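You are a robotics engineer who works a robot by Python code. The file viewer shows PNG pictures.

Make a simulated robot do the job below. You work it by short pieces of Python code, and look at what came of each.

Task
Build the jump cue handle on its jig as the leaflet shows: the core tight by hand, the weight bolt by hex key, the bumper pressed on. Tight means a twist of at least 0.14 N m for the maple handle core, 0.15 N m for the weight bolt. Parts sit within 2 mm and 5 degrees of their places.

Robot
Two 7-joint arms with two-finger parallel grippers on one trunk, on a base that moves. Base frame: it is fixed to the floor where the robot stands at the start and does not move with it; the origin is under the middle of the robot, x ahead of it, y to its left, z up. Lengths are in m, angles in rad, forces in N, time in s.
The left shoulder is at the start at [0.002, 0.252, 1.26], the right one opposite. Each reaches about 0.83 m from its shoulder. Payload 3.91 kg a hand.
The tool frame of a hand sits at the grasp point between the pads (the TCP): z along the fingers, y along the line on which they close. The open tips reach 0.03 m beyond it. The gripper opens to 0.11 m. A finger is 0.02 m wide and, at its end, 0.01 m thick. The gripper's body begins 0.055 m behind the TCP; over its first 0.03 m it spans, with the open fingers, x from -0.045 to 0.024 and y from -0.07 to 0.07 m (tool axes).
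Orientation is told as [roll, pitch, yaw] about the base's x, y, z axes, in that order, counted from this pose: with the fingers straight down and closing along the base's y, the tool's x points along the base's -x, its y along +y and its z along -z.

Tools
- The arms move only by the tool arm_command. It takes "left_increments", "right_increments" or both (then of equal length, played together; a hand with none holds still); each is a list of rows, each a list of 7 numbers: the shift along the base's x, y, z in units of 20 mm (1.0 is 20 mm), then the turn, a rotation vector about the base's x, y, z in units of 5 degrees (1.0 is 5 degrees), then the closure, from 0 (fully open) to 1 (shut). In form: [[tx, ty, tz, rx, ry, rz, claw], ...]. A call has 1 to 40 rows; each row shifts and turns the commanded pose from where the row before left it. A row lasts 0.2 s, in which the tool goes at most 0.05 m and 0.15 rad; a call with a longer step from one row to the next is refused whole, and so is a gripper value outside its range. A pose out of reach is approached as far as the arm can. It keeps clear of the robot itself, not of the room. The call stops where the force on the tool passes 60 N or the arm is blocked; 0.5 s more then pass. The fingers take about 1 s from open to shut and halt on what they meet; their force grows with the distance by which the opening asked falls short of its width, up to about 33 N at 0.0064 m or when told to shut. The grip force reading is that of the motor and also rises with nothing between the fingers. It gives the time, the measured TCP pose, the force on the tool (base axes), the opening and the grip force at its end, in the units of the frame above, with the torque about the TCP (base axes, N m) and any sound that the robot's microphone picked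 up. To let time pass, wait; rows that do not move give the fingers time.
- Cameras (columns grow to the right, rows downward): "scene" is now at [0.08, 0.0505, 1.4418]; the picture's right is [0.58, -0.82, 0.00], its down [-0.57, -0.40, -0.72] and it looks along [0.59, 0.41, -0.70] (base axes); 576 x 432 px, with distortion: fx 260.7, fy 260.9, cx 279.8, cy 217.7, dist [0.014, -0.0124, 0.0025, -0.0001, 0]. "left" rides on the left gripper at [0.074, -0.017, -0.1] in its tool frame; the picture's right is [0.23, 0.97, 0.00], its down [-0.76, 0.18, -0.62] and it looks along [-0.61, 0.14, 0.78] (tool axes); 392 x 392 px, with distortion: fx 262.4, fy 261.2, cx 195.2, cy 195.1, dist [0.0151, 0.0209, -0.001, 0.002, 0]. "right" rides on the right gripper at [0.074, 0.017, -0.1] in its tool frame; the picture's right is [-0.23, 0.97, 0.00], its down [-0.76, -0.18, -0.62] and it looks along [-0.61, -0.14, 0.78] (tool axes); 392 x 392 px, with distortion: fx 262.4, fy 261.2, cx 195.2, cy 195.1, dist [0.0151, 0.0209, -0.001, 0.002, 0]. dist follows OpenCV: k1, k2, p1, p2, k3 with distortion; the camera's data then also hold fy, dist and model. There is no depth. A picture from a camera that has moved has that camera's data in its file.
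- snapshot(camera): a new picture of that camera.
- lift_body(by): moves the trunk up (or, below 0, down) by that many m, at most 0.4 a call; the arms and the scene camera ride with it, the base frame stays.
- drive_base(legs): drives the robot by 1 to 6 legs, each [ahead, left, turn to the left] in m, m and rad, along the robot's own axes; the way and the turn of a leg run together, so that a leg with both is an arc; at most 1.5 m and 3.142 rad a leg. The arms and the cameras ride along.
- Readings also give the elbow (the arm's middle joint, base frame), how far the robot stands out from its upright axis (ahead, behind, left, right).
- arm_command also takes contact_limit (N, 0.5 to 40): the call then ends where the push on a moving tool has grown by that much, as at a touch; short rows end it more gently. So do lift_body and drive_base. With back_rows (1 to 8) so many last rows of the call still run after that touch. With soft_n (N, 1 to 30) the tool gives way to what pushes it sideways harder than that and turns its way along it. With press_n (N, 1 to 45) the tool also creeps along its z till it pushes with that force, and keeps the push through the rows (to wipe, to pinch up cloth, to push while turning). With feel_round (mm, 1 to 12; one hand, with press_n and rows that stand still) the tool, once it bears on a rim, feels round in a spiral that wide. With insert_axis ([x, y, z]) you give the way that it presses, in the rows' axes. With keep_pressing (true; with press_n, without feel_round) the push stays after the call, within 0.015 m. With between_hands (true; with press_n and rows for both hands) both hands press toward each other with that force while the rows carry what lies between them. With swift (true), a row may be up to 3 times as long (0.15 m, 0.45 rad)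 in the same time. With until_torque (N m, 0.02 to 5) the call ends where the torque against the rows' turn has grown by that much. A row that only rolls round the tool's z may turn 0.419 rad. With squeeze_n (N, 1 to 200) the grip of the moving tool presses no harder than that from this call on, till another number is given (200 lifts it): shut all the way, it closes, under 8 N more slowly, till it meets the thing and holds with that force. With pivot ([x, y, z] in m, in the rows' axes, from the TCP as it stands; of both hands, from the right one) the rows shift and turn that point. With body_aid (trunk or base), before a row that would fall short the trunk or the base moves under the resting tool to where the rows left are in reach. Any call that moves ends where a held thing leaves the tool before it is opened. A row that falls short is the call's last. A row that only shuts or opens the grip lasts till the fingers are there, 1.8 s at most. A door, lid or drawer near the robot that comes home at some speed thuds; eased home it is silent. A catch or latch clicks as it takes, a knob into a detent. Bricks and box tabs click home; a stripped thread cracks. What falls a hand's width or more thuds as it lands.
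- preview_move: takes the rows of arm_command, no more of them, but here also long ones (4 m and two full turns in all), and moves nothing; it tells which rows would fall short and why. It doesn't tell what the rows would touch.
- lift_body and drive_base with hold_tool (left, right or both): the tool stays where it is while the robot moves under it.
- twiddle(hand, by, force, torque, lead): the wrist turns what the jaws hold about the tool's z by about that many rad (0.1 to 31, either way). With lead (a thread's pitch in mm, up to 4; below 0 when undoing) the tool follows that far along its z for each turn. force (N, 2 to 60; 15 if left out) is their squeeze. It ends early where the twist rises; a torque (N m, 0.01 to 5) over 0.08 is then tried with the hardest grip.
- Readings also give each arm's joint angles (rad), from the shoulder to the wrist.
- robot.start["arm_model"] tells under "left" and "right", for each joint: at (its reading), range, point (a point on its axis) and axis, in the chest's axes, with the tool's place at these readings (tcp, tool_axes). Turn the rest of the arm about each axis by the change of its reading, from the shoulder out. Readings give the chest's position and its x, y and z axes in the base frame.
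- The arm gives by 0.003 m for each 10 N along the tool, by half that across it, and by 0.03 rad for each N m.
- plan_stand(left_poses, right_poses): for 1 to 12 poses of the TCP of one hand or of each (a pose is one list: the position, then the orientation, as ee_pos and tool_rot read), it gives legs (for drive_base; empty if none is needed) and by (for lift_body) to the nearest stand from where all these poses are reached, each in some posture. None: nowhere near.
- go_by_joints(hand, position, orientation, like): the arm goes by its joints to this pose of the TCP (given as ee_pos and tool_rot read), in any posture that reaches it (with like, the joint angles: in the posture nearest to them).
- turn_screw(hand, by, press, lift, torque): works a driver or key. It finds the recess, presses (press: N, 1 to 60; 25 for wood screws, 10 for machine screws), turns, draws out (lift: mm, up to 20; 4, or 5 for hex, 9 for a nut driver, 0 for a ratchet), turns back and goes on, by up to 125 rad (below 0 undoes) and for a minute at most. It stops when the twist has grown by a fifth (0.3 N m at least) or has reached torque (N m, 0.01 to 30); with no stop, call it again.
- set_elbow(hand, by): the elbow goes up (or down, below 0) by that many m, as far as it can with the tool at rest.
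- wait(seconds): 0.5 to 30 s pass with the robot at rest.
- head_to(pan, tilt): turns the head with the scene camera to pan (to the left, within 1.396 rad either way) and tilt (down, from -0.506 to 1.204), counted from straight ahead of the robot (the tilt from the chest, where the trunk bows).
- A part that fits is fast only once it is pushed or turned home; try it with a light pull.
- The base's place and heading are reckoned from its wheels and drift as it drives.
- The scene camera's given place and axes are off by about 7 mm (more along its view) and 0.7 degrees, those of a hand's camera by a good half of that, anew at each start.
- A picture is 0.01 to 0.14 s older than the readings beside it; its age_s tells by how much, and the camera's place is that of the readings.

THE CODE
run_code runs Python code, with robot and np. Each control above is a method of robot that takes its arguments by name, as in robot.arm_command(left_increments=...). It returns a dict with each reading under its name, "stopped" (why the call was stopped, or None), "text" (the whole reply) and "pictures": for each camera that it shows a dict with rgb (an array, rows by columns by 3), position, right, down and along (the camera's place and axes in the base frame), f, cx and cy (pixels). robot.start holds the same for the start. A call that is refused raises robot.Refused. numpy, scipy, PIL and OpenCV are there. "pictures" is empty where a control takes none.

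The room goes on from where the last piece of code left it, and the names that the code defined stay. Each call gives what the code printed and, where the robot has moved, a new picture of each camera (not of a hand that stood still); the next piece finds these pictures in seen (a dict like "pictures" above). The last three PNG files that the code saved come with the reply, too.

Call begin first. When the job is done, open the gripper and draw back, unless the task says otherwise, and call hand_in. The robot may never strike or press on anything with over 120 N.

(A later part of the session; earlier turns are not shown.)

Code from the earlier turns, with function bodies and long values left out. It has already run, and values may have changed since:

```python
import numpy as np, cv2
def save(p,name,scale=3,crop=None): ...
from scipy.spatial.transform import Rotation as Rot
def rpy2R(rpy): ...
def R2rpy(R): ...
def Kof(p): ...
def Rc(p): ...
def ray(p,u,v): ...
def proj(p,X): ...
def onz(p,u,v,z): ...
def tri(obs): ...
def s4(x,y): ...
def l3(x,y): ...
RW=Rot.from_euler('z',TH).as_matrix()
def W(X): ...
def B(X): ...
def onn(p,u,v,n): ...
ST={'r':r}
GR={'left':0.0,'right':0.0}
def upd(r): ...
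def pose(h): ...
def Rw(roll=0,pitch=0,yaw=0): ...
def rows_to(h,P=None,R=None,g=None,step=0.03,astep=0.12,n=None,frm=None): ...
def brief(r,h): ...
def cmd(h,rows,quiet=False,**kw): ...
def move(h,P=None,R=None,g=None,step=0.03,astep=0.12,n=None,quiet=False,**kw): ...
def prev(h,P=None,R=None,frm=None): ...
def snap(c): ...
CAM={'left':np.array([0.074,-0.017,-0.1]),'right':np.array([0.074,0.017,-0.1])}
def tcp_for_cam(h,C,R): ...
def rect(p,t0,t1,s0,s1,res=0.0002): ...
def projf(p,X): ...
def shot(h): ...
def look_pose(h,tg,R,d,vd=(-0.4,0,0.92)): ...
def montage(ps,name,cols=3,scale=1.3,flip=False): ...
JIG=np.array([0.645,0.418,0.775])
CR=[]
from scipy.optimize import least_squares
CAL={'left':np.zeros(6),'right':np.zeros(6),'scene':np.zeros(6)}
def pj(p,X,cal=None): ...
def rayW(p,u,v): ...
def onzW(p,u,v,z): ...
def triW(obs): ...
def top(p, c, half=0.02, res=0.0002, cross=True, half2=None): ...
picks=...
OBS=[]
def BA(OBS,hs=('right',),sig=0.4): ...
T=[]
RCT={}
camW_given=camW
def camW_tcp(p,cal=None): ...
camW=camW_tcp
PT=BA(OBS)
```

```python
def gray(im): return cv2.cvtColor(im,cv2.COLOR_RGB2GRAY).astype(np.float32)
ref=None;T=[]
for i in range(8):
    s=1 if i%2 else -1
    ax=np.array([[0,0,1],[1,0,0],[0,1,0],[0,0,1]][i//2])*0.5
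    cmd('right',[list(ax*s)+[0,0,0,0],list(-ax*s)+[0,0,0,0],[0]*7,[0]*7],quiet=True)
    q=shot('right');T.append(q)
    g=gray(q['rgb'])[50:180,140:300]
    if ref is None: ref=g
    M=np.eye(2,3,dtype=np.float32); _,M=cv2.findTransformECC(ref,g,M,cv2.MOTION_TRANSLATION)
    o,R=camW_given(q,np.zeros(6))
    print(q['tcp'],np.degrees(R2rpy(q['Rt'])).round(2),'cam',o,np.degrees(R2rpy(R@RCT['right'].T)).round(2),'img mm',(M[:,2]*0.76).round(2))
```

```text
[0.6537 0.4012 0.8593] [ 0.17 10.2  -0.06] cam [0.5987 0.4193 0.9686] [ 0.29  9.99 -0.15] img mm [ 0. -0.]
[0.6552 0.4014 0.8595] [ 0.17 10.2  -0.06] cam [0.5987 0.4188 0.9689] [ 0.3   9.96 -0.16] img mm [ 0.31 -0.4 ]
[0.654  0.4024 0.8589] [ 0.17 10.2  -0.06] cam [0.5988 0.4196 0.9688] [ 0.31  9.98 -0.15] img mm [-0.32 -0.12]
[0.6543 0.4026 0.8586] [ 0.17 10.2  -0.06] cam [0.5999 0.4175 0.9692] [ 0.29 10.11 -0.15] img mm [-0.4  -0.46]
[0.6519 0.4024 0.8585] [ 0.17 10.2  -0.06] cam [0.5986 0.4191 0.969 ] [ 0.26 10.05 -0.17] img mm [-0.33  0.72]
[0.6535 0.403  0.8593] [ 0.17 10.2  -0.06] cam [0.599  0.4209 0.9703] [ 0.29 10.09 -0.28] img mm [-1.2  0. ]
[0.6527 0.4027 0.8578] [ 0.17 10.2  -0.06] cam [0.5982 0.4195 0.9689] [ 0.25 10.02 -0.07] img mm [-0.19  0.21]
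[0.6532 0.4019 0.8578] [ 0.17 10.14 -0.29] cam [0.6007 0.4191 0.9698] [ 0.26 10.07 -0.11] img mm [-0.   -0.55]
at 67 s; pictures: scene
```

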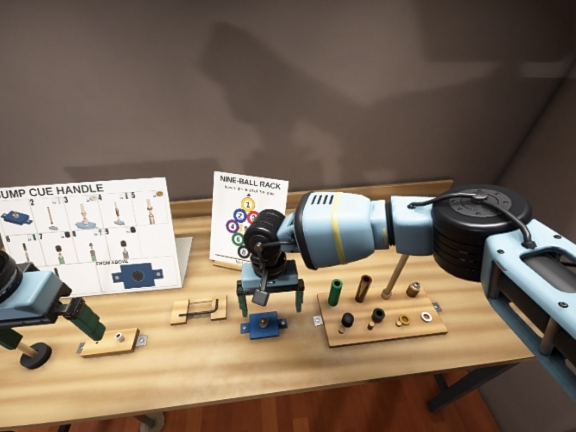

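```python
def camW(p,cal=None):
    o1,R1=camW_given(p,cal); o2,R2=camW_tcp(p,cal)
    return (o1+o2)/2, R1@Rot.from_rotvec(Rot.from_matrix(R1.T@R2).as_rotvec()/2).as_matrix()
PT=BA(OBS,sig=0.7)
def pjt(p,Xt,cal=None):
    # project tool-frame points
    h=p['h']; c=CAL[h] if cal is None else cal
    o=CAM[h]+RCT[h]@c[:3]; R=RCT[h]@Rot.from_rotvec(c[3:]).as_matrix()
    q=dict(p); q.update(position=o,right=R[:,0],down=R[:,1],along=R[:,2]); return projf(q,Xt)
def grip(h,g,n=1,**kw): return cmd(h,[[0,0,0,0,0,0,g]]*n,**kw)
move('right',[0.58,0.42,0.88],Rw(0,0,0))
FR=[]
for g in (0,0.4,0.75,1.0):
    r=grip('right',g); robot.wait(seconds=0.5); q=shot('right'); q['w']=r['right_width']; FR.append(q)
grip('right',0)
def zoom(p,u,v,half=30,s=8,marks=(),gam=1.0):
    M=np.array([[s,0,s*(half-u)],[0,s,s*(half-v)]],float)
    im=cv2.warpAffine(p['rgb'],M,(2*half*s,2*half*s),flags=cv2.INTER_CUBIC)
    if gam!=1: im=(255*(im/255.)**gam).astype(np.uint8)
    for m in marks: cv2.circle(im,(int(round(s*(m[0]-u+half))),int(round(s*(m[1]-v+half)))),2,(255,0,0),-1)
    return im
ims=[]
for sg in (-1,1):
  for q in FR:
    X=[[x,sg*q['w']/2,z] for x in (-0.01,0.01) for z in (0.03,0.02,0.01,0)]
    uv=pjt(q,X); c=uv[[0,4]].mean(0); ims.append(zoom(q,c[0],c[1]+5,32,6,uv,0.6))
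montage(ims,'a.png',4,1)
```

```text
right [-0.0018  0.0004  0.     -0.0014  0.0032  0.0015] sd [0.0011 0.0011 0.0026 0.0037 0.0049 0.0058]
rms px 0.6029082750377526
A [0.6494 0.378  0.767 ] [0.0005 0.0006 0.0009]
B [0.648  0.4705 0.7671] [0.0004 0.0007 0.0009]
C [0.6485 0.293  0.7645] [0.0009 0.0016 0.0012]
D [0.6487 0.4241 0.7919] [0.0003 0.0004 0.0007]
right p [0.5804 0.4201 0.8806] rpy [-0.4 -0.1  0.2] F [-0.2  0.2  0. ] T [ 0.01 -0.06  0.02] w 0.1099 gf 0.1 stop: None
    right joints allow a turn about the tool's z of: [4.887, -1.396]
right p [0.5809 0.4203 0.8808] rpy [-0.4 -0.1  0.2] F [ 0.1  1.1 -1. ] T [0.   0.01 0.  ] w 0.1099 gf 0.0 stop: None
    right joints allow a turn about the tool's z of: [4.887, -1.396]
right p [0.5809 0.4203 0.8807] rpy [-0.4  0.1  0.2] F [-0.6  0.3 -0.8] T [ 0.02 -0.01  0.  ] w 0.066 gf 0.0 stop: None
    right joints allow a turn about the tool's z of: [4.887, -1.396]
right p [0.5809 0.4203 0.8807] rpy [-0.4  0.1  0.2] F [ 0.5  0.1 -0.4] T [0.   0.01 0.05] w 0.0282 gf 0.1 stop: None
    right joints allow a turn about the tool's z of: [4.887, -1.396]
right p [0.5809 0.4203 0.8807] rpy [-0.4  0.1  0.2] F [-0.   0.2 -0.2] T [ 0.01 -0.01 -0.03] w 0.0001 gf 25.4 stop: None
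    right joints allow a turn about the tool's z of: [4.887, -1.396]
right p [0.5809 0.4203 0.8807] rpy [-0.4  0.1  0.2] F [ 0.3 -0.4  0.2] T [-0.02 -0.02 -0.01] w 0.11 gf 0.0 stop: None
    right joints allow a turn about the tool's z of: [4.887, -1.396]
at 74 s; pictures: scene, right, a.png
```

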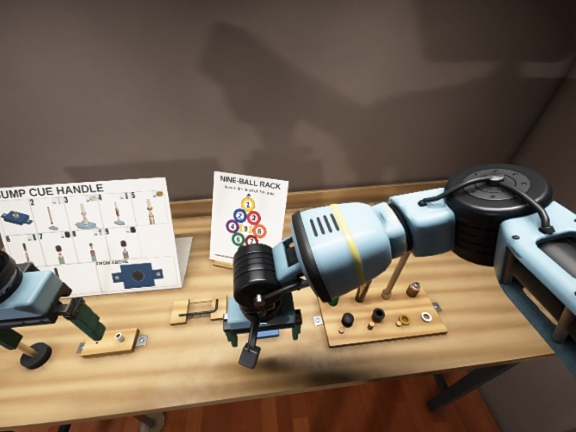

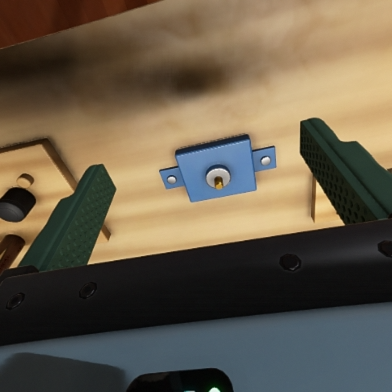

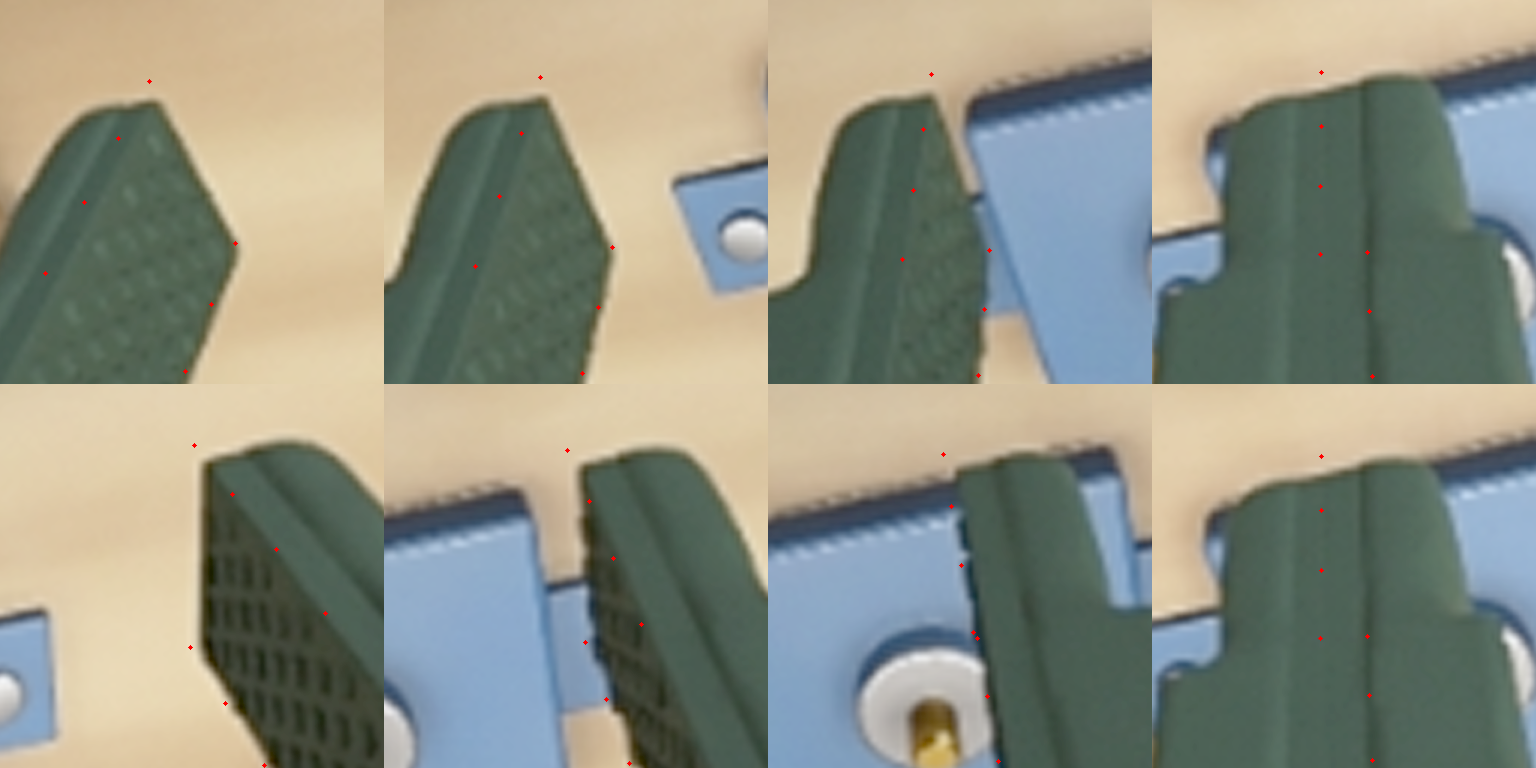

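```python
FOBS=[]
for i,sg,sx,red,act in [(0,-1,1,(149,81),(158,100)),(0,-1,-1,(235,243),(240,252)),(1,-1,1,(540,77),(546,96)),(1,-1,-1,(612,247),(613,255)),(2,-1,1,(931,74),(934,94)),
   (0,1,1,(194,445),(203,463)),(0,1,-1,(190,647),(203,657)),(1,1,1,(567,450),(579,467)),(2,1,1,(943,454),(956,471))]:
    q=FR[i]; uv=pjt(q,[[sx*0.01,sg*q['w']/2,0.03]])[0]+(np.array(act)-red)/6
    FOBS.append((q,sg,sx,uv))
def BA(OBS,hs=('right',),sig=0.7,show=True):
    names=sorted({o[1] for o in OBS})
    X0=[triW([(p,u,v) for p,k,u,v in OBS if k==n])[0] for n in names]
    views=list({id(o[0]):o[0] for o in OBS}.values()); vid={id(p):i for i,p in enumerate(views)}
    nh=len(hs); k0=6*nh+3; k1=k0+3*len(names)
    byv=[[o for o in OBS if o[0] is p] for p in views]
    def res(x):
        out=[]
        for i,p in enumerate(views):
            c=x[6*hs.index(p['h']):][:6] if p['h'] in hs else CAL[p['h']]
            c=c+x[k1+6*i:][:6]
            X=np.array([x[k0+3*names.index(o[1]):][:3] for o in byv[i]])
            out+=list(((pj(p,X,c)-[o[2:] for o in byv[i]])/sig).ravel())
        for q,sg,sx,uv in FOBS:
            if q['h'] in hs:
                a,e,z=x[6*nh:k0]
                out+=list((pjt(q,[[sx*(0.009+a),sg*(q['w']/2+e),0.03+z]],x[6*hs.index(q['h']):][:6])[0]-uv)/0.35)
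        for i in range(nh): out+=list(x[6*i:6*i+3]/0.003)+list(x[6*i+3:6*i+6]/0.006)
        out+=list(x[6*nh:k0]/[0.001,0.0005,0.001])
        out+=list((x[k1:].reshape(-1,6)/([0.0005]*3+[0.0013]*3)).ravel())
        return np.array(out)
    s=least_squares(res,np.concatenate([np.zeros(k0)]+X0+[np.zeros(6*len(views))]),x_scale=0.001,loss='soft_l1',max_nfev=12)
    sd=np.sqrt(np.diag(np.linalg.inv(s.jac.T@s.jac)))
    for i,h in enumerate(hs): CAL[h]=s.x[6*i:6*i+6]; print(h,CAL[h],'sd',sd[6*i:6*i+6])
    print('finger',s.x[6*nh:k0],'rms px',np.sqrt(np.mean(s.fun[:2*len(OBS)]**2))*sig)
    PT={n:s.x[k0+3*i:][:3] for i,n in enumerate(names)}
    if show:
        for i,n in enumerate(names): print(n,PT[n],sd[k0+3*i:][:3])
    return PT
PT=BA(OBS,sig=0.4)
TV=[]
move('right',[0.52,0.36,0.92],Rw(0,-10,0),quiet=True)
for P,R in [([0.55,0.27,0.86],Rw(0,-30,-35)),([0.57,0.18,0.89],Rw(0,-20,0)),([0.57,0.06,0.87],Rw(0,-25,0)),([0.57,-0.02,0.87],Rw(0,-30,35)),([0.57,0.08,0.93],Rw(0,10,0))]:
    r=move('right',P,R,quiet=True,contact_limit=8)
    if 'short' in r['text']: brief(r,'right')
    TV.append(shot('right'))
montage(TV,'a.png',3,1.3,flip=True)
```

```text
right [-0.002  -0.0013 -0.0014 -0.0071  0.0002  0.003 ] sd [0.0005 0.0008 0.001  0.0034 0.0032 0.0018]
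finger [ 0.0006  0.0006 -0.0005] rms px 0.36982842837404944
A [0.6491 0.3771 0.766 ] [0.0004 0.0003 0.0009]
B [0.6479 0.4703 0.7659] [0.0004 0.0005 0.0009]
C [0.6477 0.2918 0.7643] [0.0005 0.0007 0.0012]
D [0.6485 0.4236 0.7907] [0.0004 0.0003 0.0009]
at 102 s; pictures: scene, right, a.png
```

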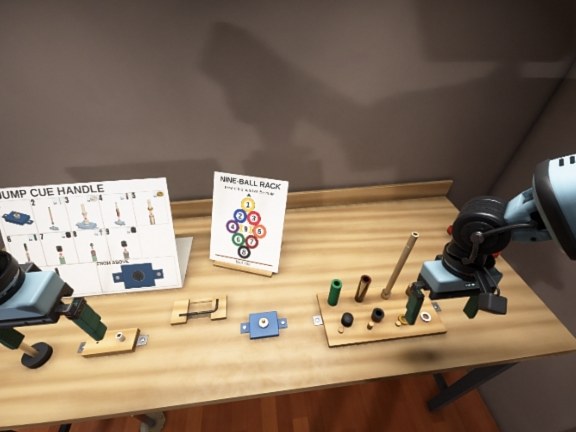

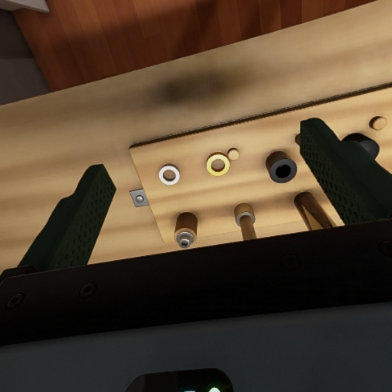

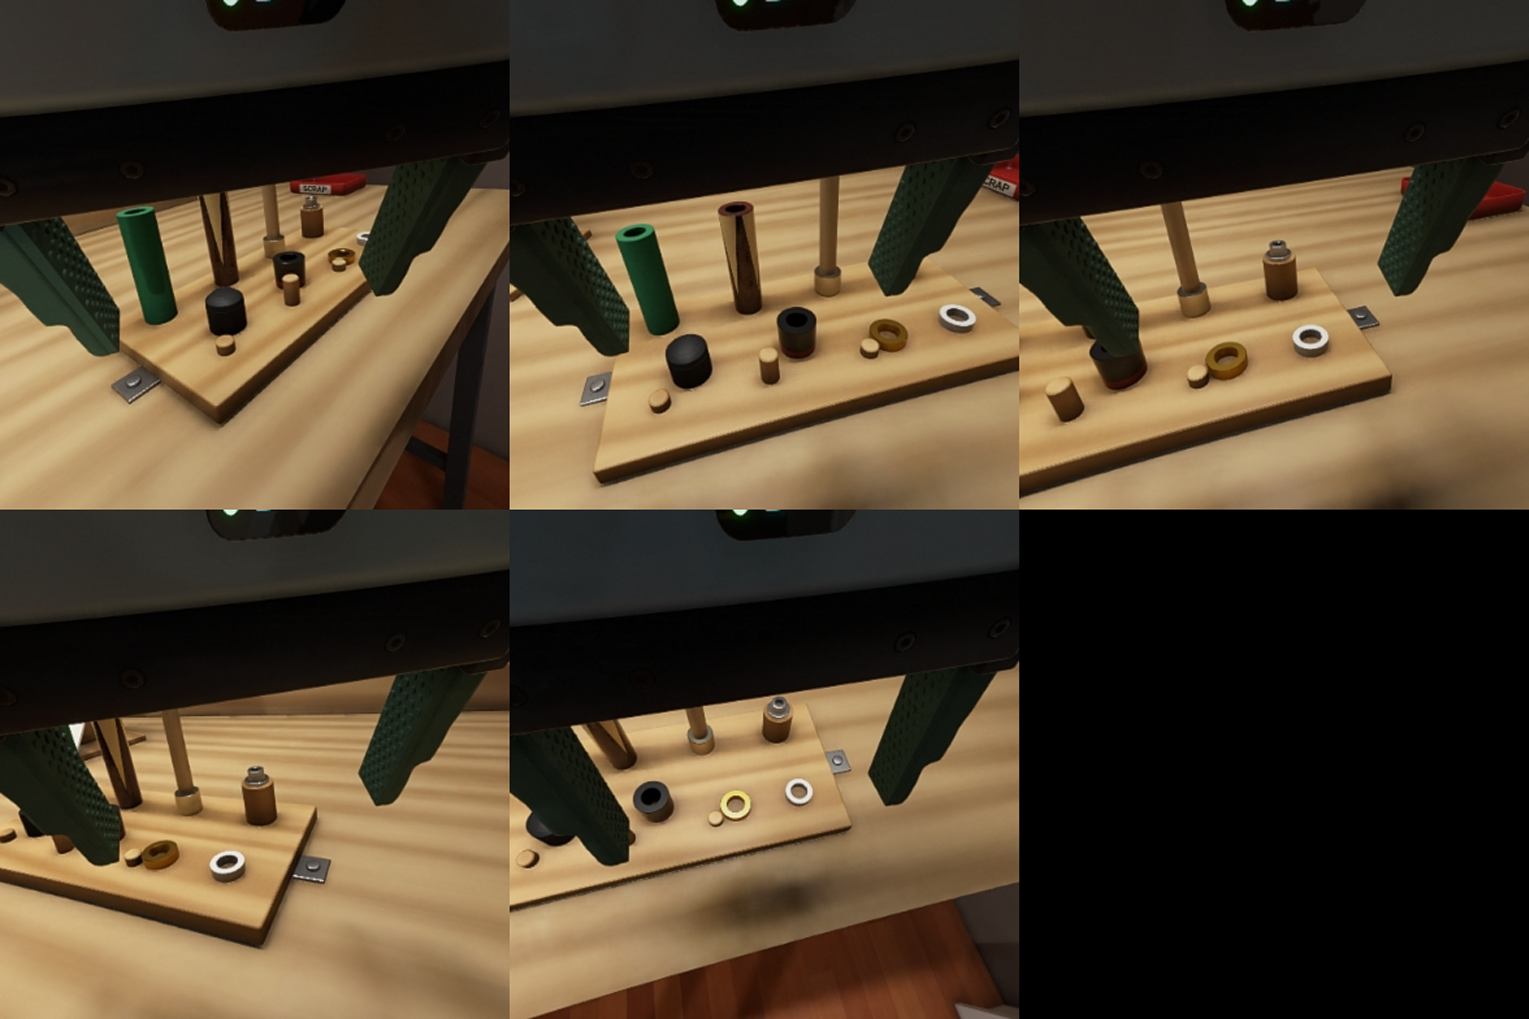

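```python
picks={0:dict(green=(137,211),cap=(289,257),peg1=(225,341),peg2=(291,279),peg3=(339,263),brass=(341,255),C=(135,383),bolt=(311,198)),
1:dict(green=(635,232),cap=(796,317),peg1=(659,397),peg2=(768,354),peg3=(869,345),brass=(888,330),white=(957,315),C=(596,386)),
2:dict(bolt=(1277,243),brass=(1226,355),white=(1310,336),peg3=(1197,373),peg2=(1060,385),E=(1361,315)),
3:dict(bolt=(255,769),brass=(160,850),white=(227,862),peg3=(133,855),E=(313,867)),
4:dict(bolt=(779,702),cap=(652,796),brass=(735,804),white=(798,790),peg3=(715,818),E=(837,760),peg1=(527,857))}
def mf(i,x,y,cols=3,s=1.3): return 391-((x+.5)/s-.5-392*(i%cols)),391-((y+.5)/s-.5-392*(i//cols))
OBS2=list(OBS)
for i,d in picks.items():
    for k,(x,y) in d.items(): OBS2.append((TV[i],k,*mf(i,x,y)))
PT=BA(OBS2,sig=0.5)
print('brown top',onzW(TV[1],*mf(1,735,208),PT['green'][2]),'bumper',triW([(TV[0],*mf(0,225,296)),(TV[1],*mf(1,688,346))]))
print('core collar top',triW([(TV[0],*mf(0,273,238)),(TV[1],*mf(1,828,271)),(TV[2],*mf(2,1193,291)),(TV[3],*mf(3,187,792)),(TV[4],*mf(4,700,734))]))
montage([top(p,PT[k],0.02) for k in ('white','brass','cap','bolt','green') for p in TV],'a.png',cols=5,scale=1.2)
```

```text
right [-0.0023 -0.0006 -0.0026 -0.006   0.0013  0.0046] sd [0.0004 0.0008 0.0007 0.003  0.0024 0.0015]
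finger [ 0.0006  0.0007 -0.0013] rms px 0.3348915836267537
A [0.6491 0.3771 0.7661] [0.0004 0.0003 0.0009]
B [0.648  0.4707 0.7662] [0.0004 0.0004 0.001 ]
C [0.6477 0.2911 0.7639] [0.0005 0.0004 0.0009]
D [0.6486 0.4237 0.791 ] [0.0004 0.0003 0.0009]
E [ 0.6528 -0.0182  0.7633] [0.0011 0.0006 0.0012]
bolt [0.6891 0.0344 0.819 ] [0.0009 0.0006 0.001 ]
brass [0.6217 0.0854 0.7812] [0.0007 0.0005 0.001 ]
cap [0.634  0.1475 0.7991] [0.0008 0.0006 0.0011]
green [0.6855 0.2434 0.8591] [0.0012 0.0005 0.001 ]
peg1 [0.6121 0.2426 0.7804] [0.0006 0.0005 0.0009]
peg2 [0.6127 0.1727 0.7945] [0.0006 0.0005 0.0009]
peg3 [0.6133 0.1034 0.7802] [0.0006 0.0005 0.001 ]
white [0.6223 0.031  0.781 ] [0.0007 0.0005 0.001 ]
brown top [0.6993 0.1734 0.8591] bumper (array([0.6319, 0.2216, 0.7978]), [0.21, 0.21])
core collar top (array([0.6883, 0.1039, 0.7928]), [1.5, 0.78, 1.43, 0.19, 0.91])
at 102 s; pictures: a.png
```

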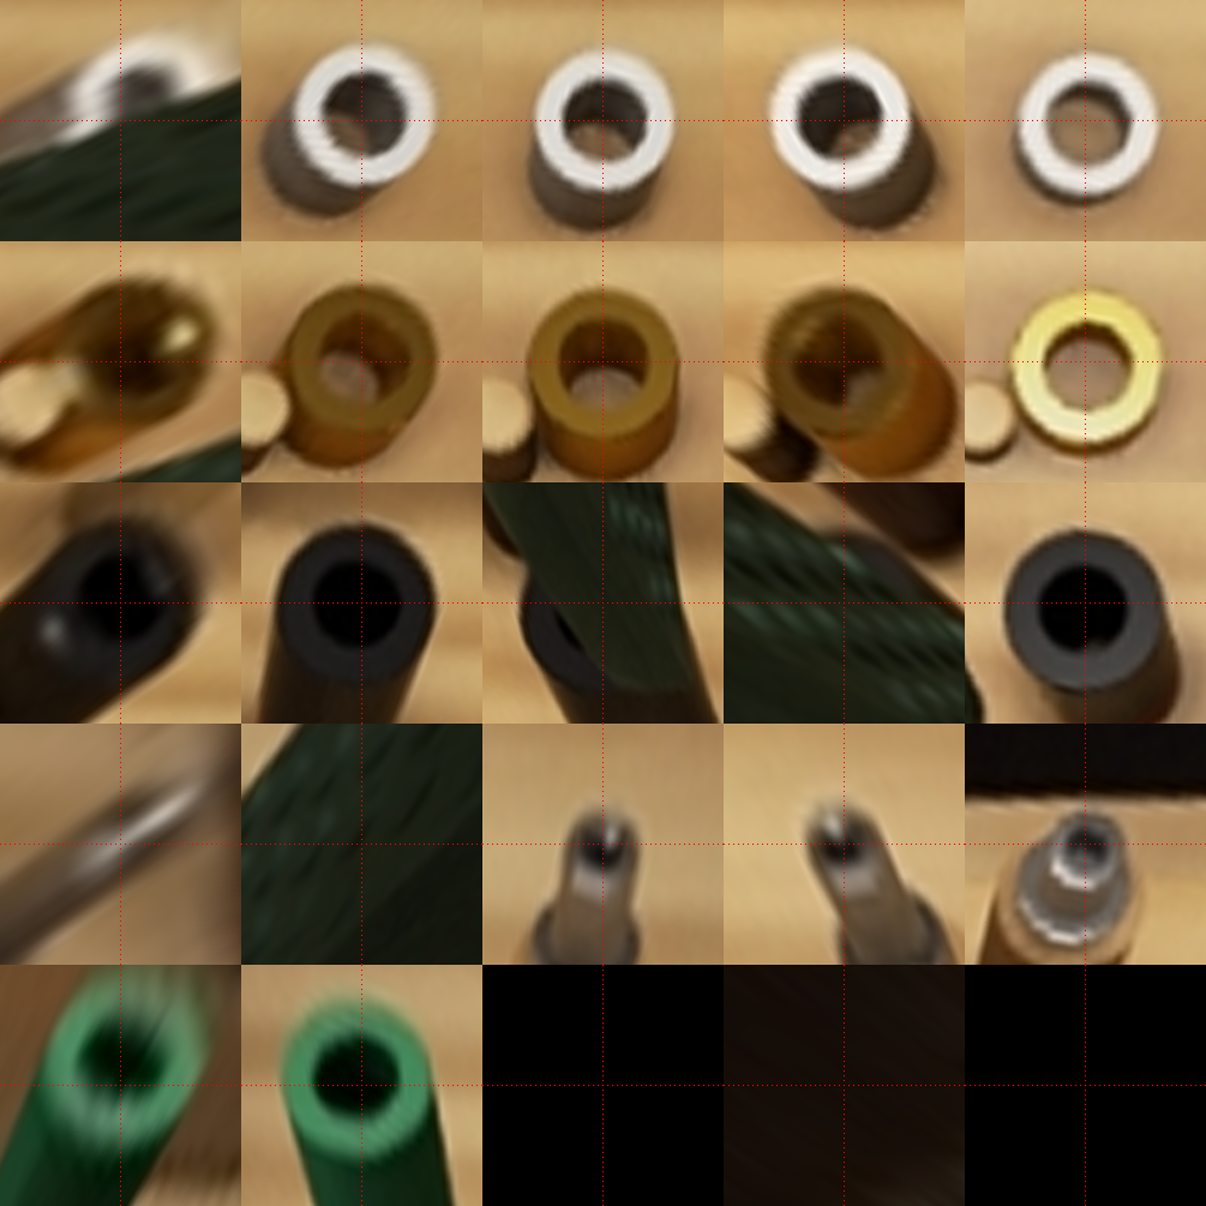

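```python
CT=np.array([0.688,0.104,1.0])
move('right',[0.55,0.09,1.08],Rw(0,0,0),quiet=True)
KV=[]
for (ro,pi,ya,d) in [(0,-35,0,0.2),(0,-10,45,0.2),(0,10,0,0.21),(0,-10,-50,0.2)]:
    R=Rw(ro,pi,ya); P=look_pose('right',CT,R,d); print(P)
    r=move('right',P,R,quiet=True); 
    if 'short' in r['text']: brief(r,'right')
    KV.append(shot('right'))
montage([zoom(p,*pj(p,CT)[0],50,5,pj(p,[CT,CT-[0,0,0.03],CT-[0,0,0.06]])) for p in KV],'a.png',2,1,flip=True)
```

```text
[0.6354 0.087  1.065 ]
[0.6858 0.0777 1.0811]
right p [0.6744 0.08   1.0771] rpy [ -1.9 -15.5  35. ] F [ 0.1 -0.   0.1] T [-0.01 -0.01  0.  ] w 0.11 gf 0.0 stop: None
    right hand out of reach, approached as far as the arm can: row 7 (row 7: joint 7 at its end (1 is at the shoulder); short by 0.006 m and 0.105 rad) | right joints allow a turn about the tool's z of: [6.283, 0.0]
[0.6945 0.087  1.0929]
[0.662  0.1085 1.0811]
at 112 s; pictures: scene, right, a.png
```

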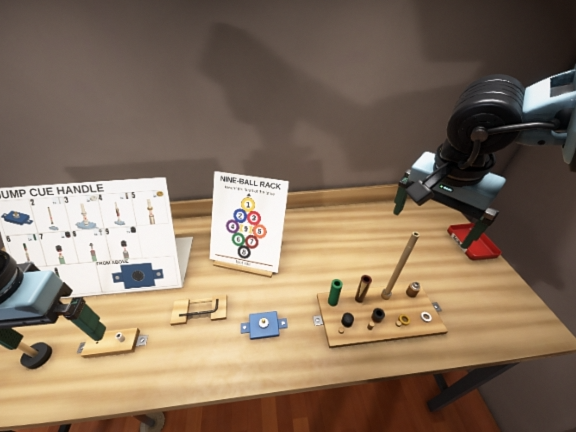

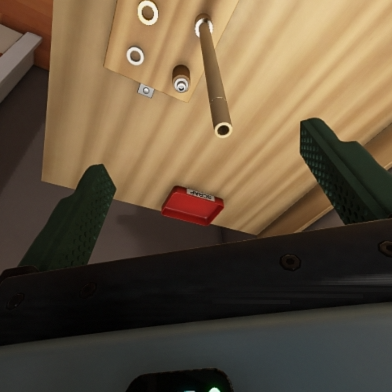

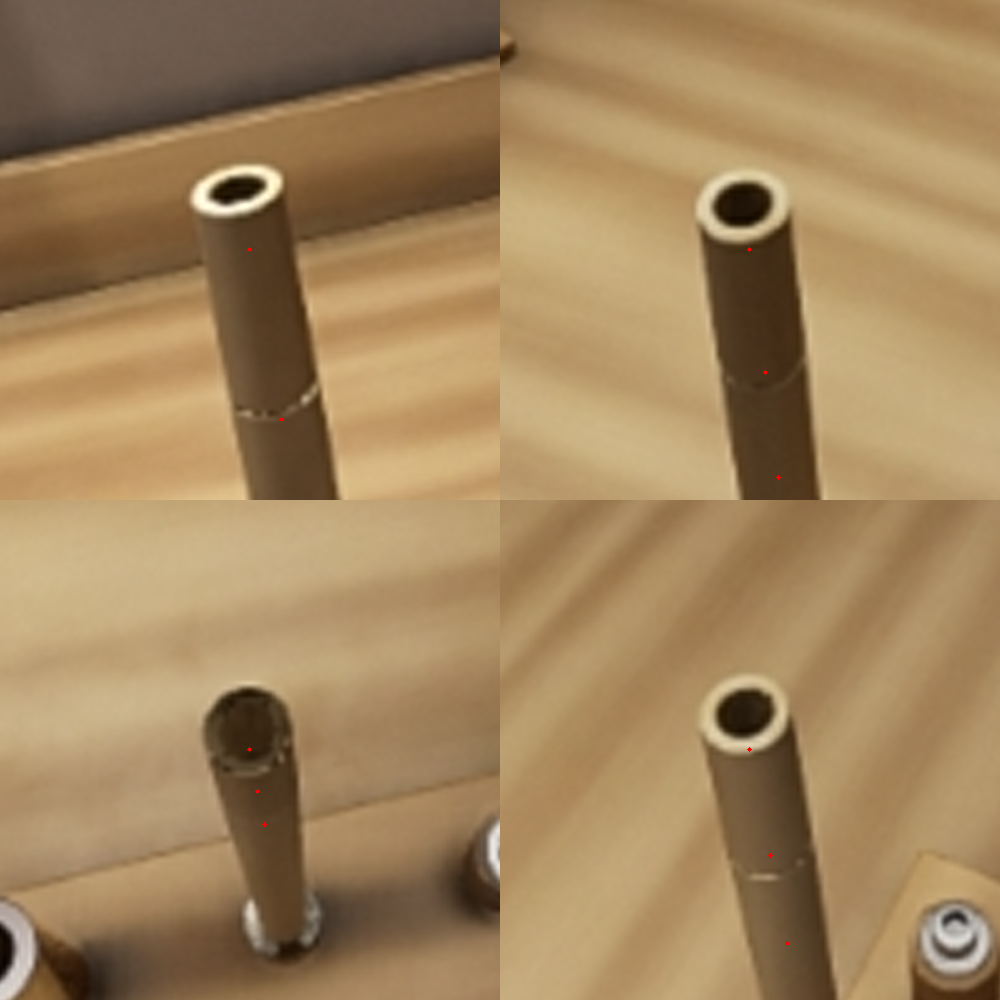

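```python
def zf(c,x,y,half,s,flip=True):
    if flip: x=2*half*s-1-x; y=2*half*s-1-y
    return c[0]-half+x/s, c[1]-half+y/s
ob=[(p,*zf(pj(p,CT)[0],x,y,50,5)) for p,(x,y) in zip(KV,[(237,190),(243,205),(248,228),(244,213)])]
print(triW(ob)); CT=triW(ob)[0]
for o in ob: OBS2.append((o[0],'coretop',o[1],o[2]))
montage([top(p,CT,0.012,0.0001) for p in KV],'a.png',4,1)
move('right',[0.60,0.10,1.10],Rw(0,0,-30),quiet=True)
print(ST['r']['right_joint angles'])
def gj(h,P,R,like=None):
    kw={} if like is None else dict(like=[float(x) for x in like])
    r=upd(robot.go_by_joints(hand=h,position=[float(x) for x in B(P)],orientation=[float(x) for x in R2rpy(RW@R)],**kw)); brief(r,h); print(r[h+'_joint angles'],W(r[h+'_elbow'])); return r
r=move('left',[0.58,0.66,1.10],Rw(0,0,0)); print(r['left_joint angles'],W(r['left_elbow']))
```

```text
(array([0.6881, 0.1039, 1.0096]), [0.28, 0.17, 0.67, 0.61])
[-0.387, 2.121, 0.787, 2.063, -1.206, 1.381, -1.782]
left p [0.5791 0.659  1.1009] rpy [0.1 0.3 0.1] F [-0.5  0.7  0. ] T [ 0.    0.03 -0.03] w 0.1102 gf 0.1 stop: None
    left joints allow a turn about the tool's z of: [4.189, -2.094]
[-0.302, 2.377, 0.693, 2.161, 2.073, -1.162, 0.993] [0.4029 0.8859 1.4022]
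at 114 s; pictures: scene, right, left, a.png
```

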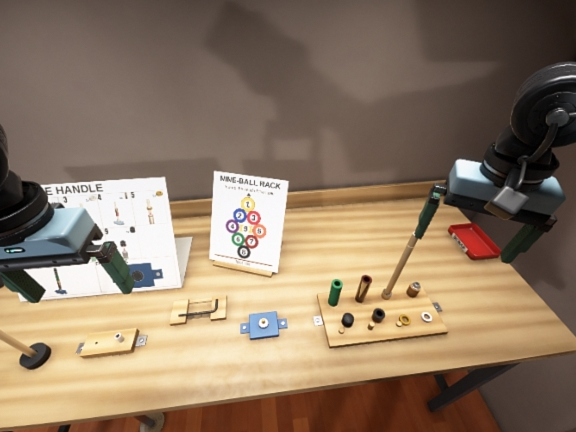

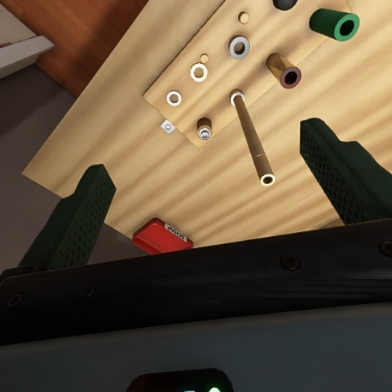

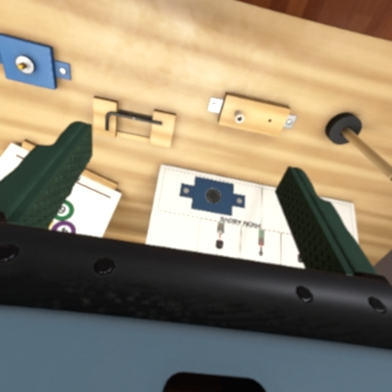

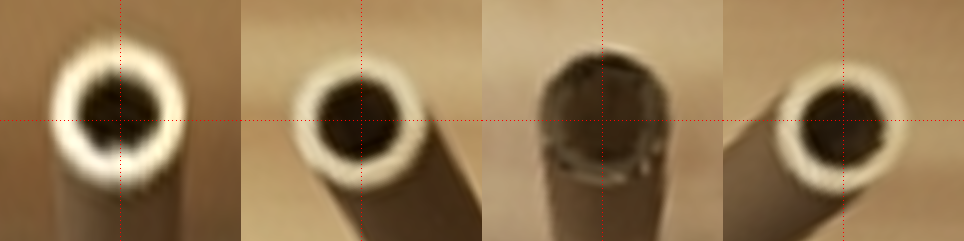

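```python
AM=robot.start['arm_model']
def chest():
    r=ST['r']; A=np.array(r['chest axes']).T; U,_,Vt=np.linalg.svd(A)
    return W(r['chest position']), RW.T@(U@Vt)
def FK(h,q,ch=None):
    m=AM[h]; R=np.eye(3); t=np.zeros(3); pts=[]
    for a,p,ax,qi in zip(m['at'],m['point'],m['axis'],q):
        p=np.array(p); ax=np.array(ax)/np.linalg.norm(ax); pts.append(R@p+t)
        Ri=Rot.from_rotvec(ax*(qi-a)).as_matrix(); t=R@(p-Ri@p)+t; R=R@Ri
    c,Rch=chest() if ch is None else ch
    return c+Rch@(R@np.array(m['tcp'])+t), Rch@R@np.array(m['tool_axes']).T, [c+Rch@p for p in pts]
for h in ('left','right'):
    P,R,pts=FK(h,ST['r'][h+'_joint angles']); print(h,P,pose(h)[0],np.degrees(R2rpy(R)),np.degrees(R2rpy(pose(h)[1])),pts[1],pts[3],W(ST['r'][h+'_elbow']),pts[5])
def IK(h,P,R,q0,w=0.002):
    rg=np.array(AM[h]['range']); mid=rg.mean(1); half=(rg[:,1]-rg[:,0])/2; ch=chest()
    def f(q):
        p,Rr_,_=FK(h,q,ch); return np.concatenate([(p-P)*5,Rot.from_matrix(Rr_@R.T).as_rotvec(),w*((q-mid)/half)**3*5,w*(q-q0)*0.3])
    s=least_squares(f,np.clip(q0,rg[:,0]+1e-3,rg[:,1]-1e-3),bounds=(rg[:,0],rg[:,1]),max_nfev=40)
    return s.x,np.linalg.norm(s.fun[:6])
def sols(h,P,R,n=10):
    rg=np.array(AM[h]['range']); out=[]; rs=np.random.RandomState(0)
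    for i in range(n):
        q,e=IK(h,np.array(P),R,rs.uniform(rg[:,0]*0.8,rg[:,1]*0.8))
        if e<0.01 and all(np.abs(q-o).max()>0.5 for o in out):
            out.append(q); print(q.round(2),'margin',np.minimum(q-rg[:,0],rg[:,1]-q).min().round(2),'elbow',FK(h,q)[2][3].round(2))
    return out
print('left down');a=sols('left',[0.68,0.56,0.88],Rw(0,0,0))
print('right tilt cam below');a=sols('right',[0.635,0.42,1.03],Rw(0,-55,0))
print('right tilt cam above');a=sols('right',[0.635,0.42,1.03],Rw(0,55,180))
```

```text
left [0.5799 0.6589 1.1015] [0.5791 0.659  1.1009] [ 0.0363  0.2536 -0.039 ] [0.0573 0.2865 0.0573] [0.2356 0.669  1.2088] [0.4021 0.8854 1.4014] [0.4029 0.8859 1.4022] [0.5807 0.6587 1.2916]
right [0.6006 0.0988 1.1022] [0.601  0.0994 1.1017] [ -0.0055   0.1513 -30.1344] [  0.1719   0.1146 -30.0803] [0.2351 0.165  1.2087] [ 0.3763 -0.1075  1.3406] [ 0.379  -0.1073  1.3418] [0.601  0.0985 1.2922]
left down
[ 1.29  0.5  -1.16  1.65  1.06 -1.69  1.01] margin 0.31 elbow [0.49 0.81 1.05]
[ 1.72  0.55 -1.75  1.65 -1.74  1.32 -2.  ] margin 0.69 elbow [0.53 0.82 1.15]
right tilt cam below
[ 0.72 -0.13 -0.87  2.14 -0.51 -1.81  0.62] margin 0.2 elbow [0.38 0.23 0.92]
[ 2.19  0.08 -2.05  2.14 -2.39  1.56 -0.91] margin 0.37 elbow [0.56 0.17 1.29]
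right tilt cam above
[ 2.07  0.13 -1.95  2.14 -2.46  1.65  2.13] margin 0.35 elbow [0.57 0.15 1.26]
[ 0.79 -0.08 -0.91  2.14  2.69  1.85  0.7 ] margin 0.16 elbow [0.4  0.22 0.92]
[ 1.47  0.21 -1.45  2.14  0.23 -1.94 -1.61] margin 0.06 elbow [0.54 0.12 1.08]
[ 1.01  0.06 -1.08  2.14 -0.23 -1.94 -2.16] margin 0.06 elbow [0.46 0.17 0.96]
at 114 s; pictures: none, as the robot has not moved
```

```python
r=gj('left',[0.60,0.60,1.04],Rw(0,0,0),like=[1.4,0.7,-1.4,2.0,1.4,-1.6,1.0])
KEY=np.array([0.69,0.575,0.78])
CL=[]
for (tg,ro,pi,ya,d) in [(KEY,0,10,0,0.2),(KEY,0,-30,0,0.19),(KEY,0,-15,-45,0.2),(JIG,0,-25,-70,0.2),(JIG,0,5,-45,0.21),(JIG,0,-20,0,0.2),(JIG,0,5,10,0.22),(JIG,0,0,60,0.23),(JIG,0,0,-110,0.23)]:
    R=Rw(ro,pi,ya); P=look_pose('left',tg,R,d); print(P)
    if ya==-110: move('left',P,Rw(0,0,-20),quiet=True)
    r=move('left',P,R,quiet=True); 
    if 'short' in r['text']: brief(r,'left')
    CL.append(shot('left'))
montage(CL,'a.png',flip=True)
```

```text
left p [0.6006 0.6001 1.0407] rpy [-0.1 -0.1 -0.1] F [ 1.3 -0.3  1.2] T [-0.02 -0.06 -0.03] w 0.1102 gf 0.0 stop: None
[1.655, 0.766, -1.223, 2.098, 1.515, -1.81, 1.295] [0.4904 0.8803 1.1574]
[0.6988 0.592  0.8631]
[0.6514 0.592  0.8434]
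[0.6828 0.6062 0.8591]
[0.6471 0.4618 0.8482]
[0.6559 0.4312 0.8681]
[0.6111 0.435  0.8514]
[0.6373 0.4339 0.8776]
[0.6214 0.4112 0.8859]
[0.667  0.4288 0.8859]
at 139 s; pictures: scene, left, a.png
```

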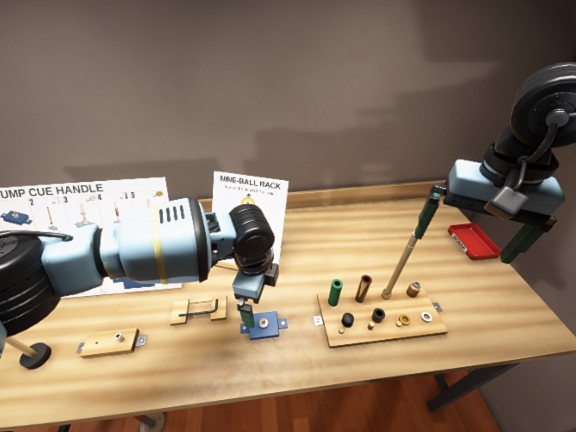

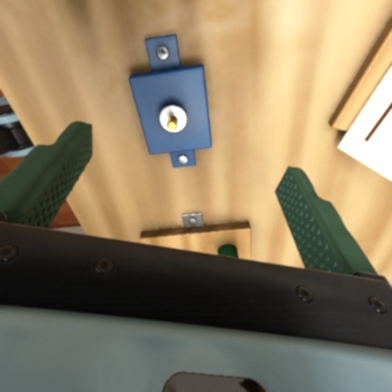

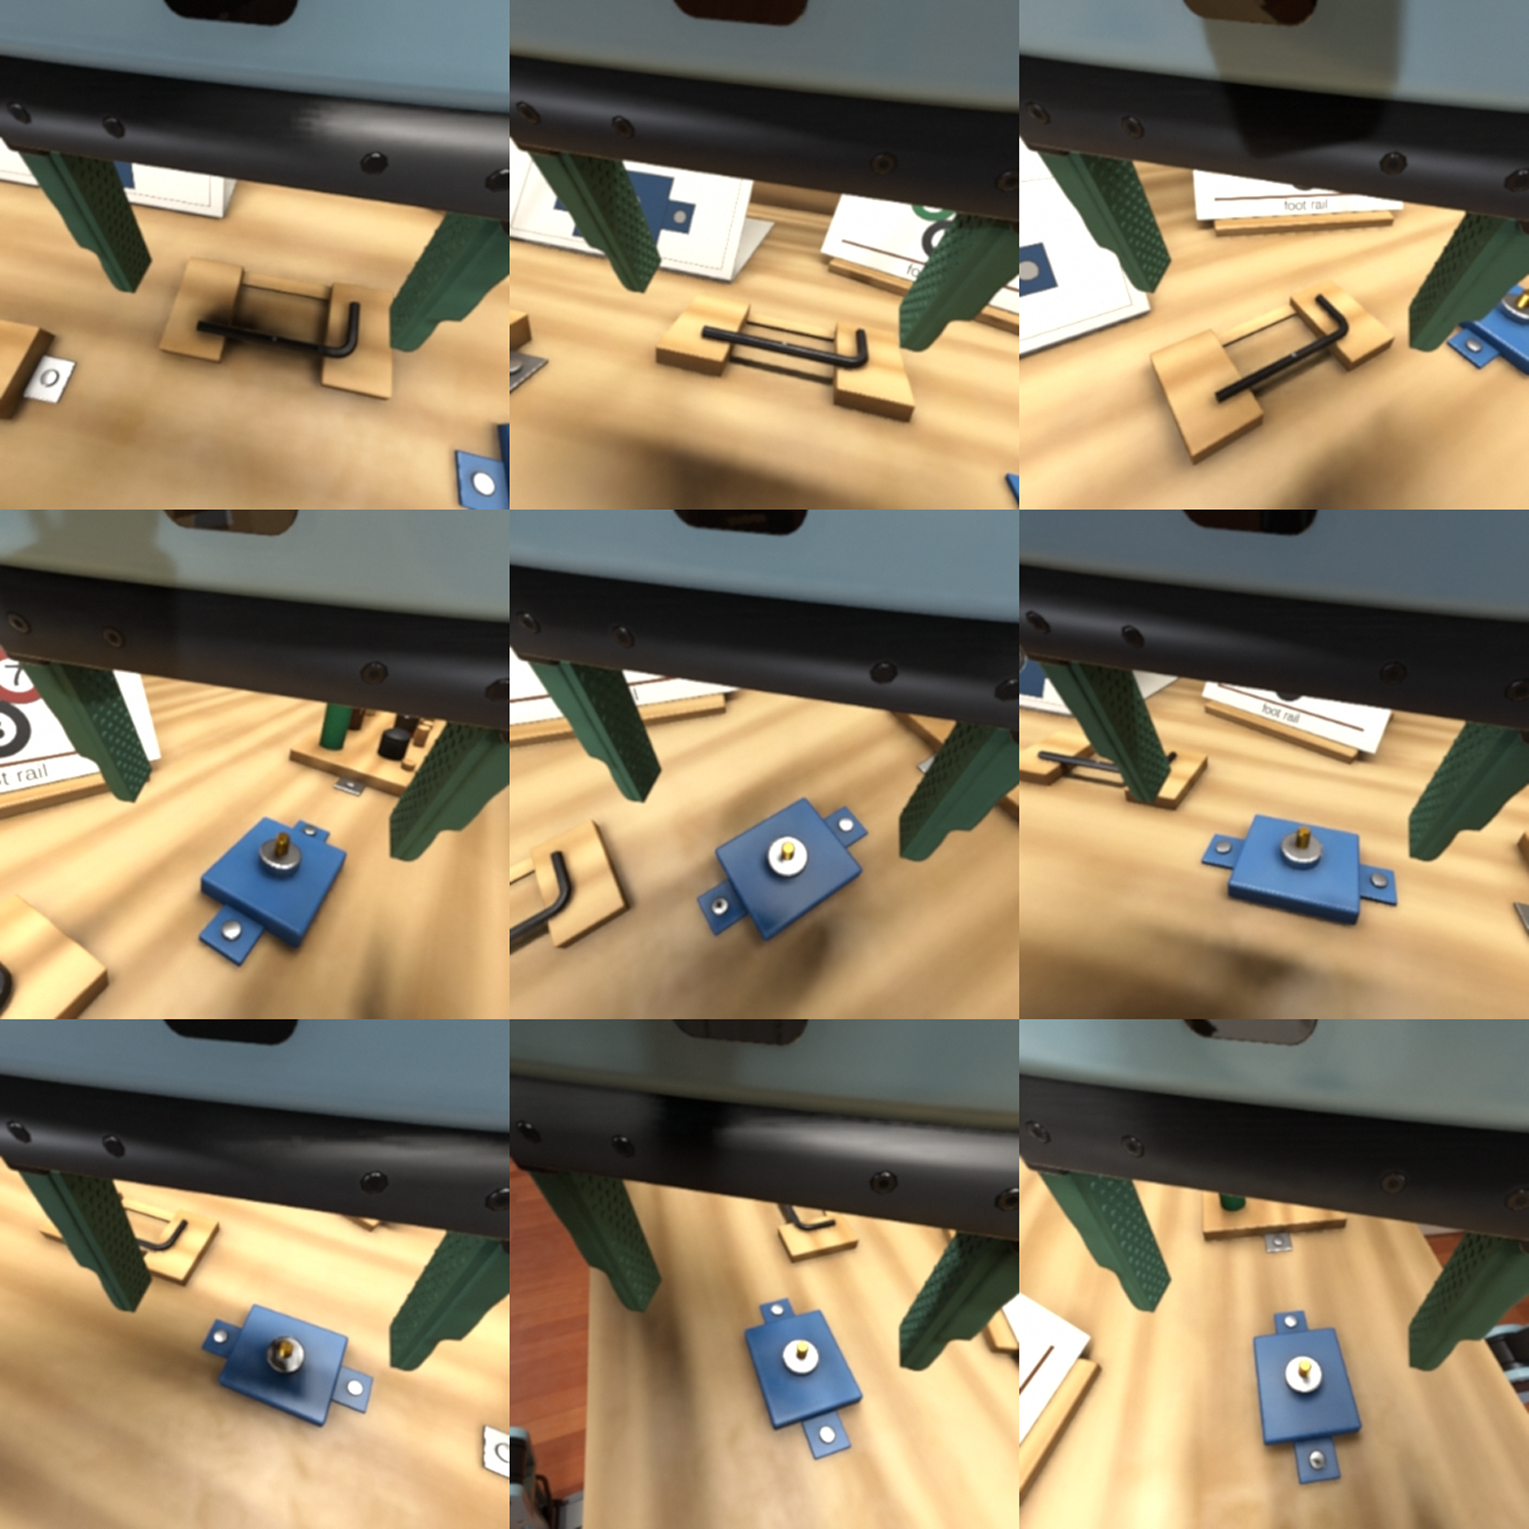

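```python
picks={0:dict(B=(483,483),ktip=(198,326),kshort=(355,303),kmark=(275,339)),1:dict(ktip=(704,331),kshort=(861,331),kmark=(779,345)),2:dict(B=(1473,345),ktip=(1218,397),kshort=(1319,297),kmark=(1294,355)),
3:dict(A=(310,831),B=(231,930),C=(349,785),D=(282,836)),4:dict(A=(846,825),B=(719,906),D=(788,847),kshort=(556,853)),5:dict(A=(1379,880),B=(1223,847),D=(1303,831),ktip=(1040,755)),
6:dict(A=(355,1388),B=(220,1336),D=(286,1346),kshort=(185,1221)),7:dict(A=(827,1435),B=(777,1309),D=(802,1347),kshort=(834,1223)),8:dict(A=(1291,1321),B=(1317,1460),C=(1278,1241),D=(1305,1365))}
for i,d in picks.items():
    for k,(x,y) in d.items(): OBS2.append((CL[i],k,*mf(i,x,y)))
# left fingers are the mirror of the right ones
q=CL[8]; q['w']=0.1102
ims=[];RED={}
for sg in (-1,1):
    uv=pjt(q,[[x,sg*q['w']/2,0.03] for x in (0.01,-0.01)]); c=uv.mean(0); RED[sg]=(c[0],c[1]); ims.append(zoom(q,c[0],c[1],32,8,(),0.7))
montage(ims,'a.png',2,1)
PT=BA(OBS2,hs=('right','left'),sig=0.5)
```

```text
right [-0.0021 -0.0004 -0.0027 -0.0052  0.0004  0.0043] sd [0.0004 0.0007 0.0006 0.0029 0.0022 0.0014]
left [ 0.001  -0.0026 -0.003  -0.0043  0.005  -0.001 ] sd [0.0007 0.001  0.0007 0.0035 0.003  0.0025]
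finger [ 0.0006  0.0007 -0.0013] rms px 0.413356523461138
A [0.649  0.3769 0.7659] [0.0003 0.0003 0.0007]
B [0.648  0.4707 0.7658] [0.0003 0.0003 0.0007]
C [0.6478 0.2908 0.7637] [0.0004 0.0004 0.0008]
D [0.6486 0.4237 0.791 ] [0.0003 0.0002 0.0007]
E [ 0.6526 -0.0183  0.7634] [0.0011 0.0006 0.0011]
bolt [0.689  0.0343 0.819 ] [0.0008 0.0005 0.0009]
brass [0.6216 0.0852 0.7813] [0.0006 0.0005 0.0009]
cap [0.6339 0.1474 0.7991] [0.0008 0.0006 0.001 ]
coretop [0.6881 0.1039 1.0096] [0.0006 0.0004 0.0009]
green [0.6855 0.2433 0.859 ] [0.0012 0.0005 0.0009]
kmark [0.6918 0.5837 0.7773] [0.0007 0.0006 0.001 ]
kshort [0.7246 0.5399 0.7759] [0.0006 0.0005 0.0009]
ktip [0.6908 0.6303 0.7753] [0.0007 0.0006 0.001 ]
peg1 [0.612  0.2424 0.7803] [0.0006 0.0005 0.0009]
peg2 [0.6126 0.1726 0.7945] [0.0006 0.0005 0.0008]
peg3 [0.6132 0.1032 0.7802] [0.0006 0.0005 0.0009]
white [0.6222 0.0309 0.781 ] [0.0007 0.0005 0.0009]
at 139 s; pictures: a.png
```

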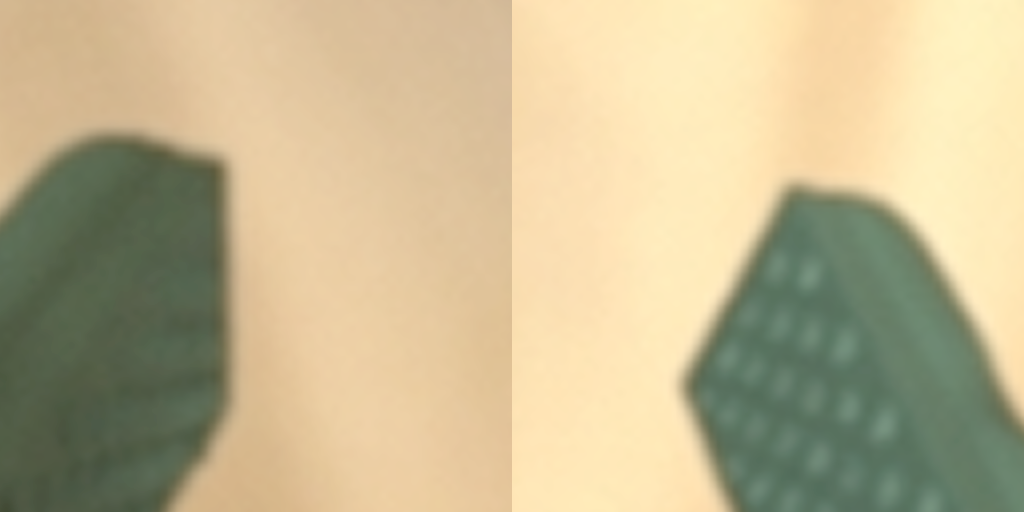

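```python
q=CL[8]
for sg,sx,(x,y) in [(-1,1,(226,158)),(-1,-1,(229,405)),(1,1,(278,182)),(1,-1,(170,386))]:
    FOBS.append((q,sg,sx,np.array(zf(RED[sg],x,y,32,8,False))))
PT=BA(OBS2,hs=('right','left'),sig=0.5,show=False); print(PT['D'],PT['coretop'])
def brief(r,h):
    p,R=pose(h)
    print(h,'p',p,'rpy',np.degrees(R2rpy(R)).round(1),'F',W(r[h+'_force']).round(1),'T',W(r[h+'_ft_torque']).round(2),'w',r[h+'_width'],'gf',r[h+'_finger_force'],'stop:',r['stopped'])
    ex=[l for l in r['text'].split('\n') if not (l.startswith(('left_','right_','t:','trunk travel','robot x','stands out','chest ','head pan','left joints allow','right joints allow')))]
    if ex: print('   ',' | '.join(ex))
def est(p):
    o,R=camW(p,np.zeros(6)); Rt=R@RCT[p['h']].T; return o-Rt@CAM[p['h']],Rt
def rel(h,d=(0,0,0),rv=(0,0,0),g=None,n=None,step=0.02,hold=0,quiet=False,**kw):
    d=np.array(d,float); rv=np.array(rv,float)
    if n is None: n=max(1,int(np.ceil(max(np.linalg.norm(d)/step,np.linalg.norm(rv)/6))))
    gg=GR[h] if g is None else g
    return cmd(h,[list(B(d)/n/0.02)+list(B(rv)/n/5)+[gg]]*n+[[0]*6+[gg]]*hold,quiet,**kw)
def fine(h,P,R,quiet=False):
    p,Rt=est(shot(h)); return rel(h,np.array(P)-p,np.degrees(Rot.from_matrix(R@Rt.T).as_rotvec()),hold=2,quiet=quiet)
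def gw(w): return 1-w/0.11
move('left',[0.65,0.56,0.90],Rw(0,-20,-90),quiet=True)
r=move('left',[0.645,0.535,0.85],Rw(0,-40,-90)); print(r['left_joint angles'],W(r['left_elbow']))
CT=PT['coretop']
move('right',CT+[0,0,0.05],Rw(0,0,-20),g=gw(0.04))
fine('right',CT+[0,0,0.015],Rw(0,0,-20))
q=shot('right'); print(est(q)[0],np.degrees(R2rpy(est(q)[1])))
montage([zoom(q,*pj(q,CT)[0],50,6,pj(q,[CT,CT-[0,0,0.1],CT-[0,0,0.215]]))],'a.png',1,1,flip=True)
```

```text
right [-0.0019  0.0001 -0.0022 -0.0011 -0.0004  0.0021] sd [0.0004 0.0007 0.0006 0.0027 0.0023 0.0014]
left [ 0.002  -0.001  -0.003   0.0005  0.0011 -0.0007] sd [0.0005 0.0007 0.0006 0.003  0.0026 0.0018]
finger [ 0.0006  0.0006 -0.001 ] rms px 0.4515271520483073
[0.6486 0.4237 0.7911] [0.688  0.1039 1.0093]
left p [0.6442 0.5361 0.8511] rpy [  0.4 -39.7 -90.5] F [-0.6  0.5  0.6] T [-0.02  0.02 -0.02] w 0.1102 gf 0.0 stop: None
[1.339, 0.792, -1.473, 1.731, 1.66, -0.812, -0.866] [0.4543 0.887  1.0778]
right p [0.6865 0.1038 1.06  ] rpy [  0.1  -0.1 -20.1] F [ 0.   1.3 -0.2] T [0.01 0.01 0.02] w 0.0402 gf 0.1 stop: None
right p [0.688  0.1027 1.0242] rpy [ -0.1   0.2 -20. ] F [0.2 0.  0.3] T [-0.03  0.01 -0.03] w 0.0402 gf 0.0 stop: None
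[0.6887 0.1025 1.024 ] [ -0.1382   0.1129 -20.0361]
at 144 s; pictures: scene, right, left, a.png
```

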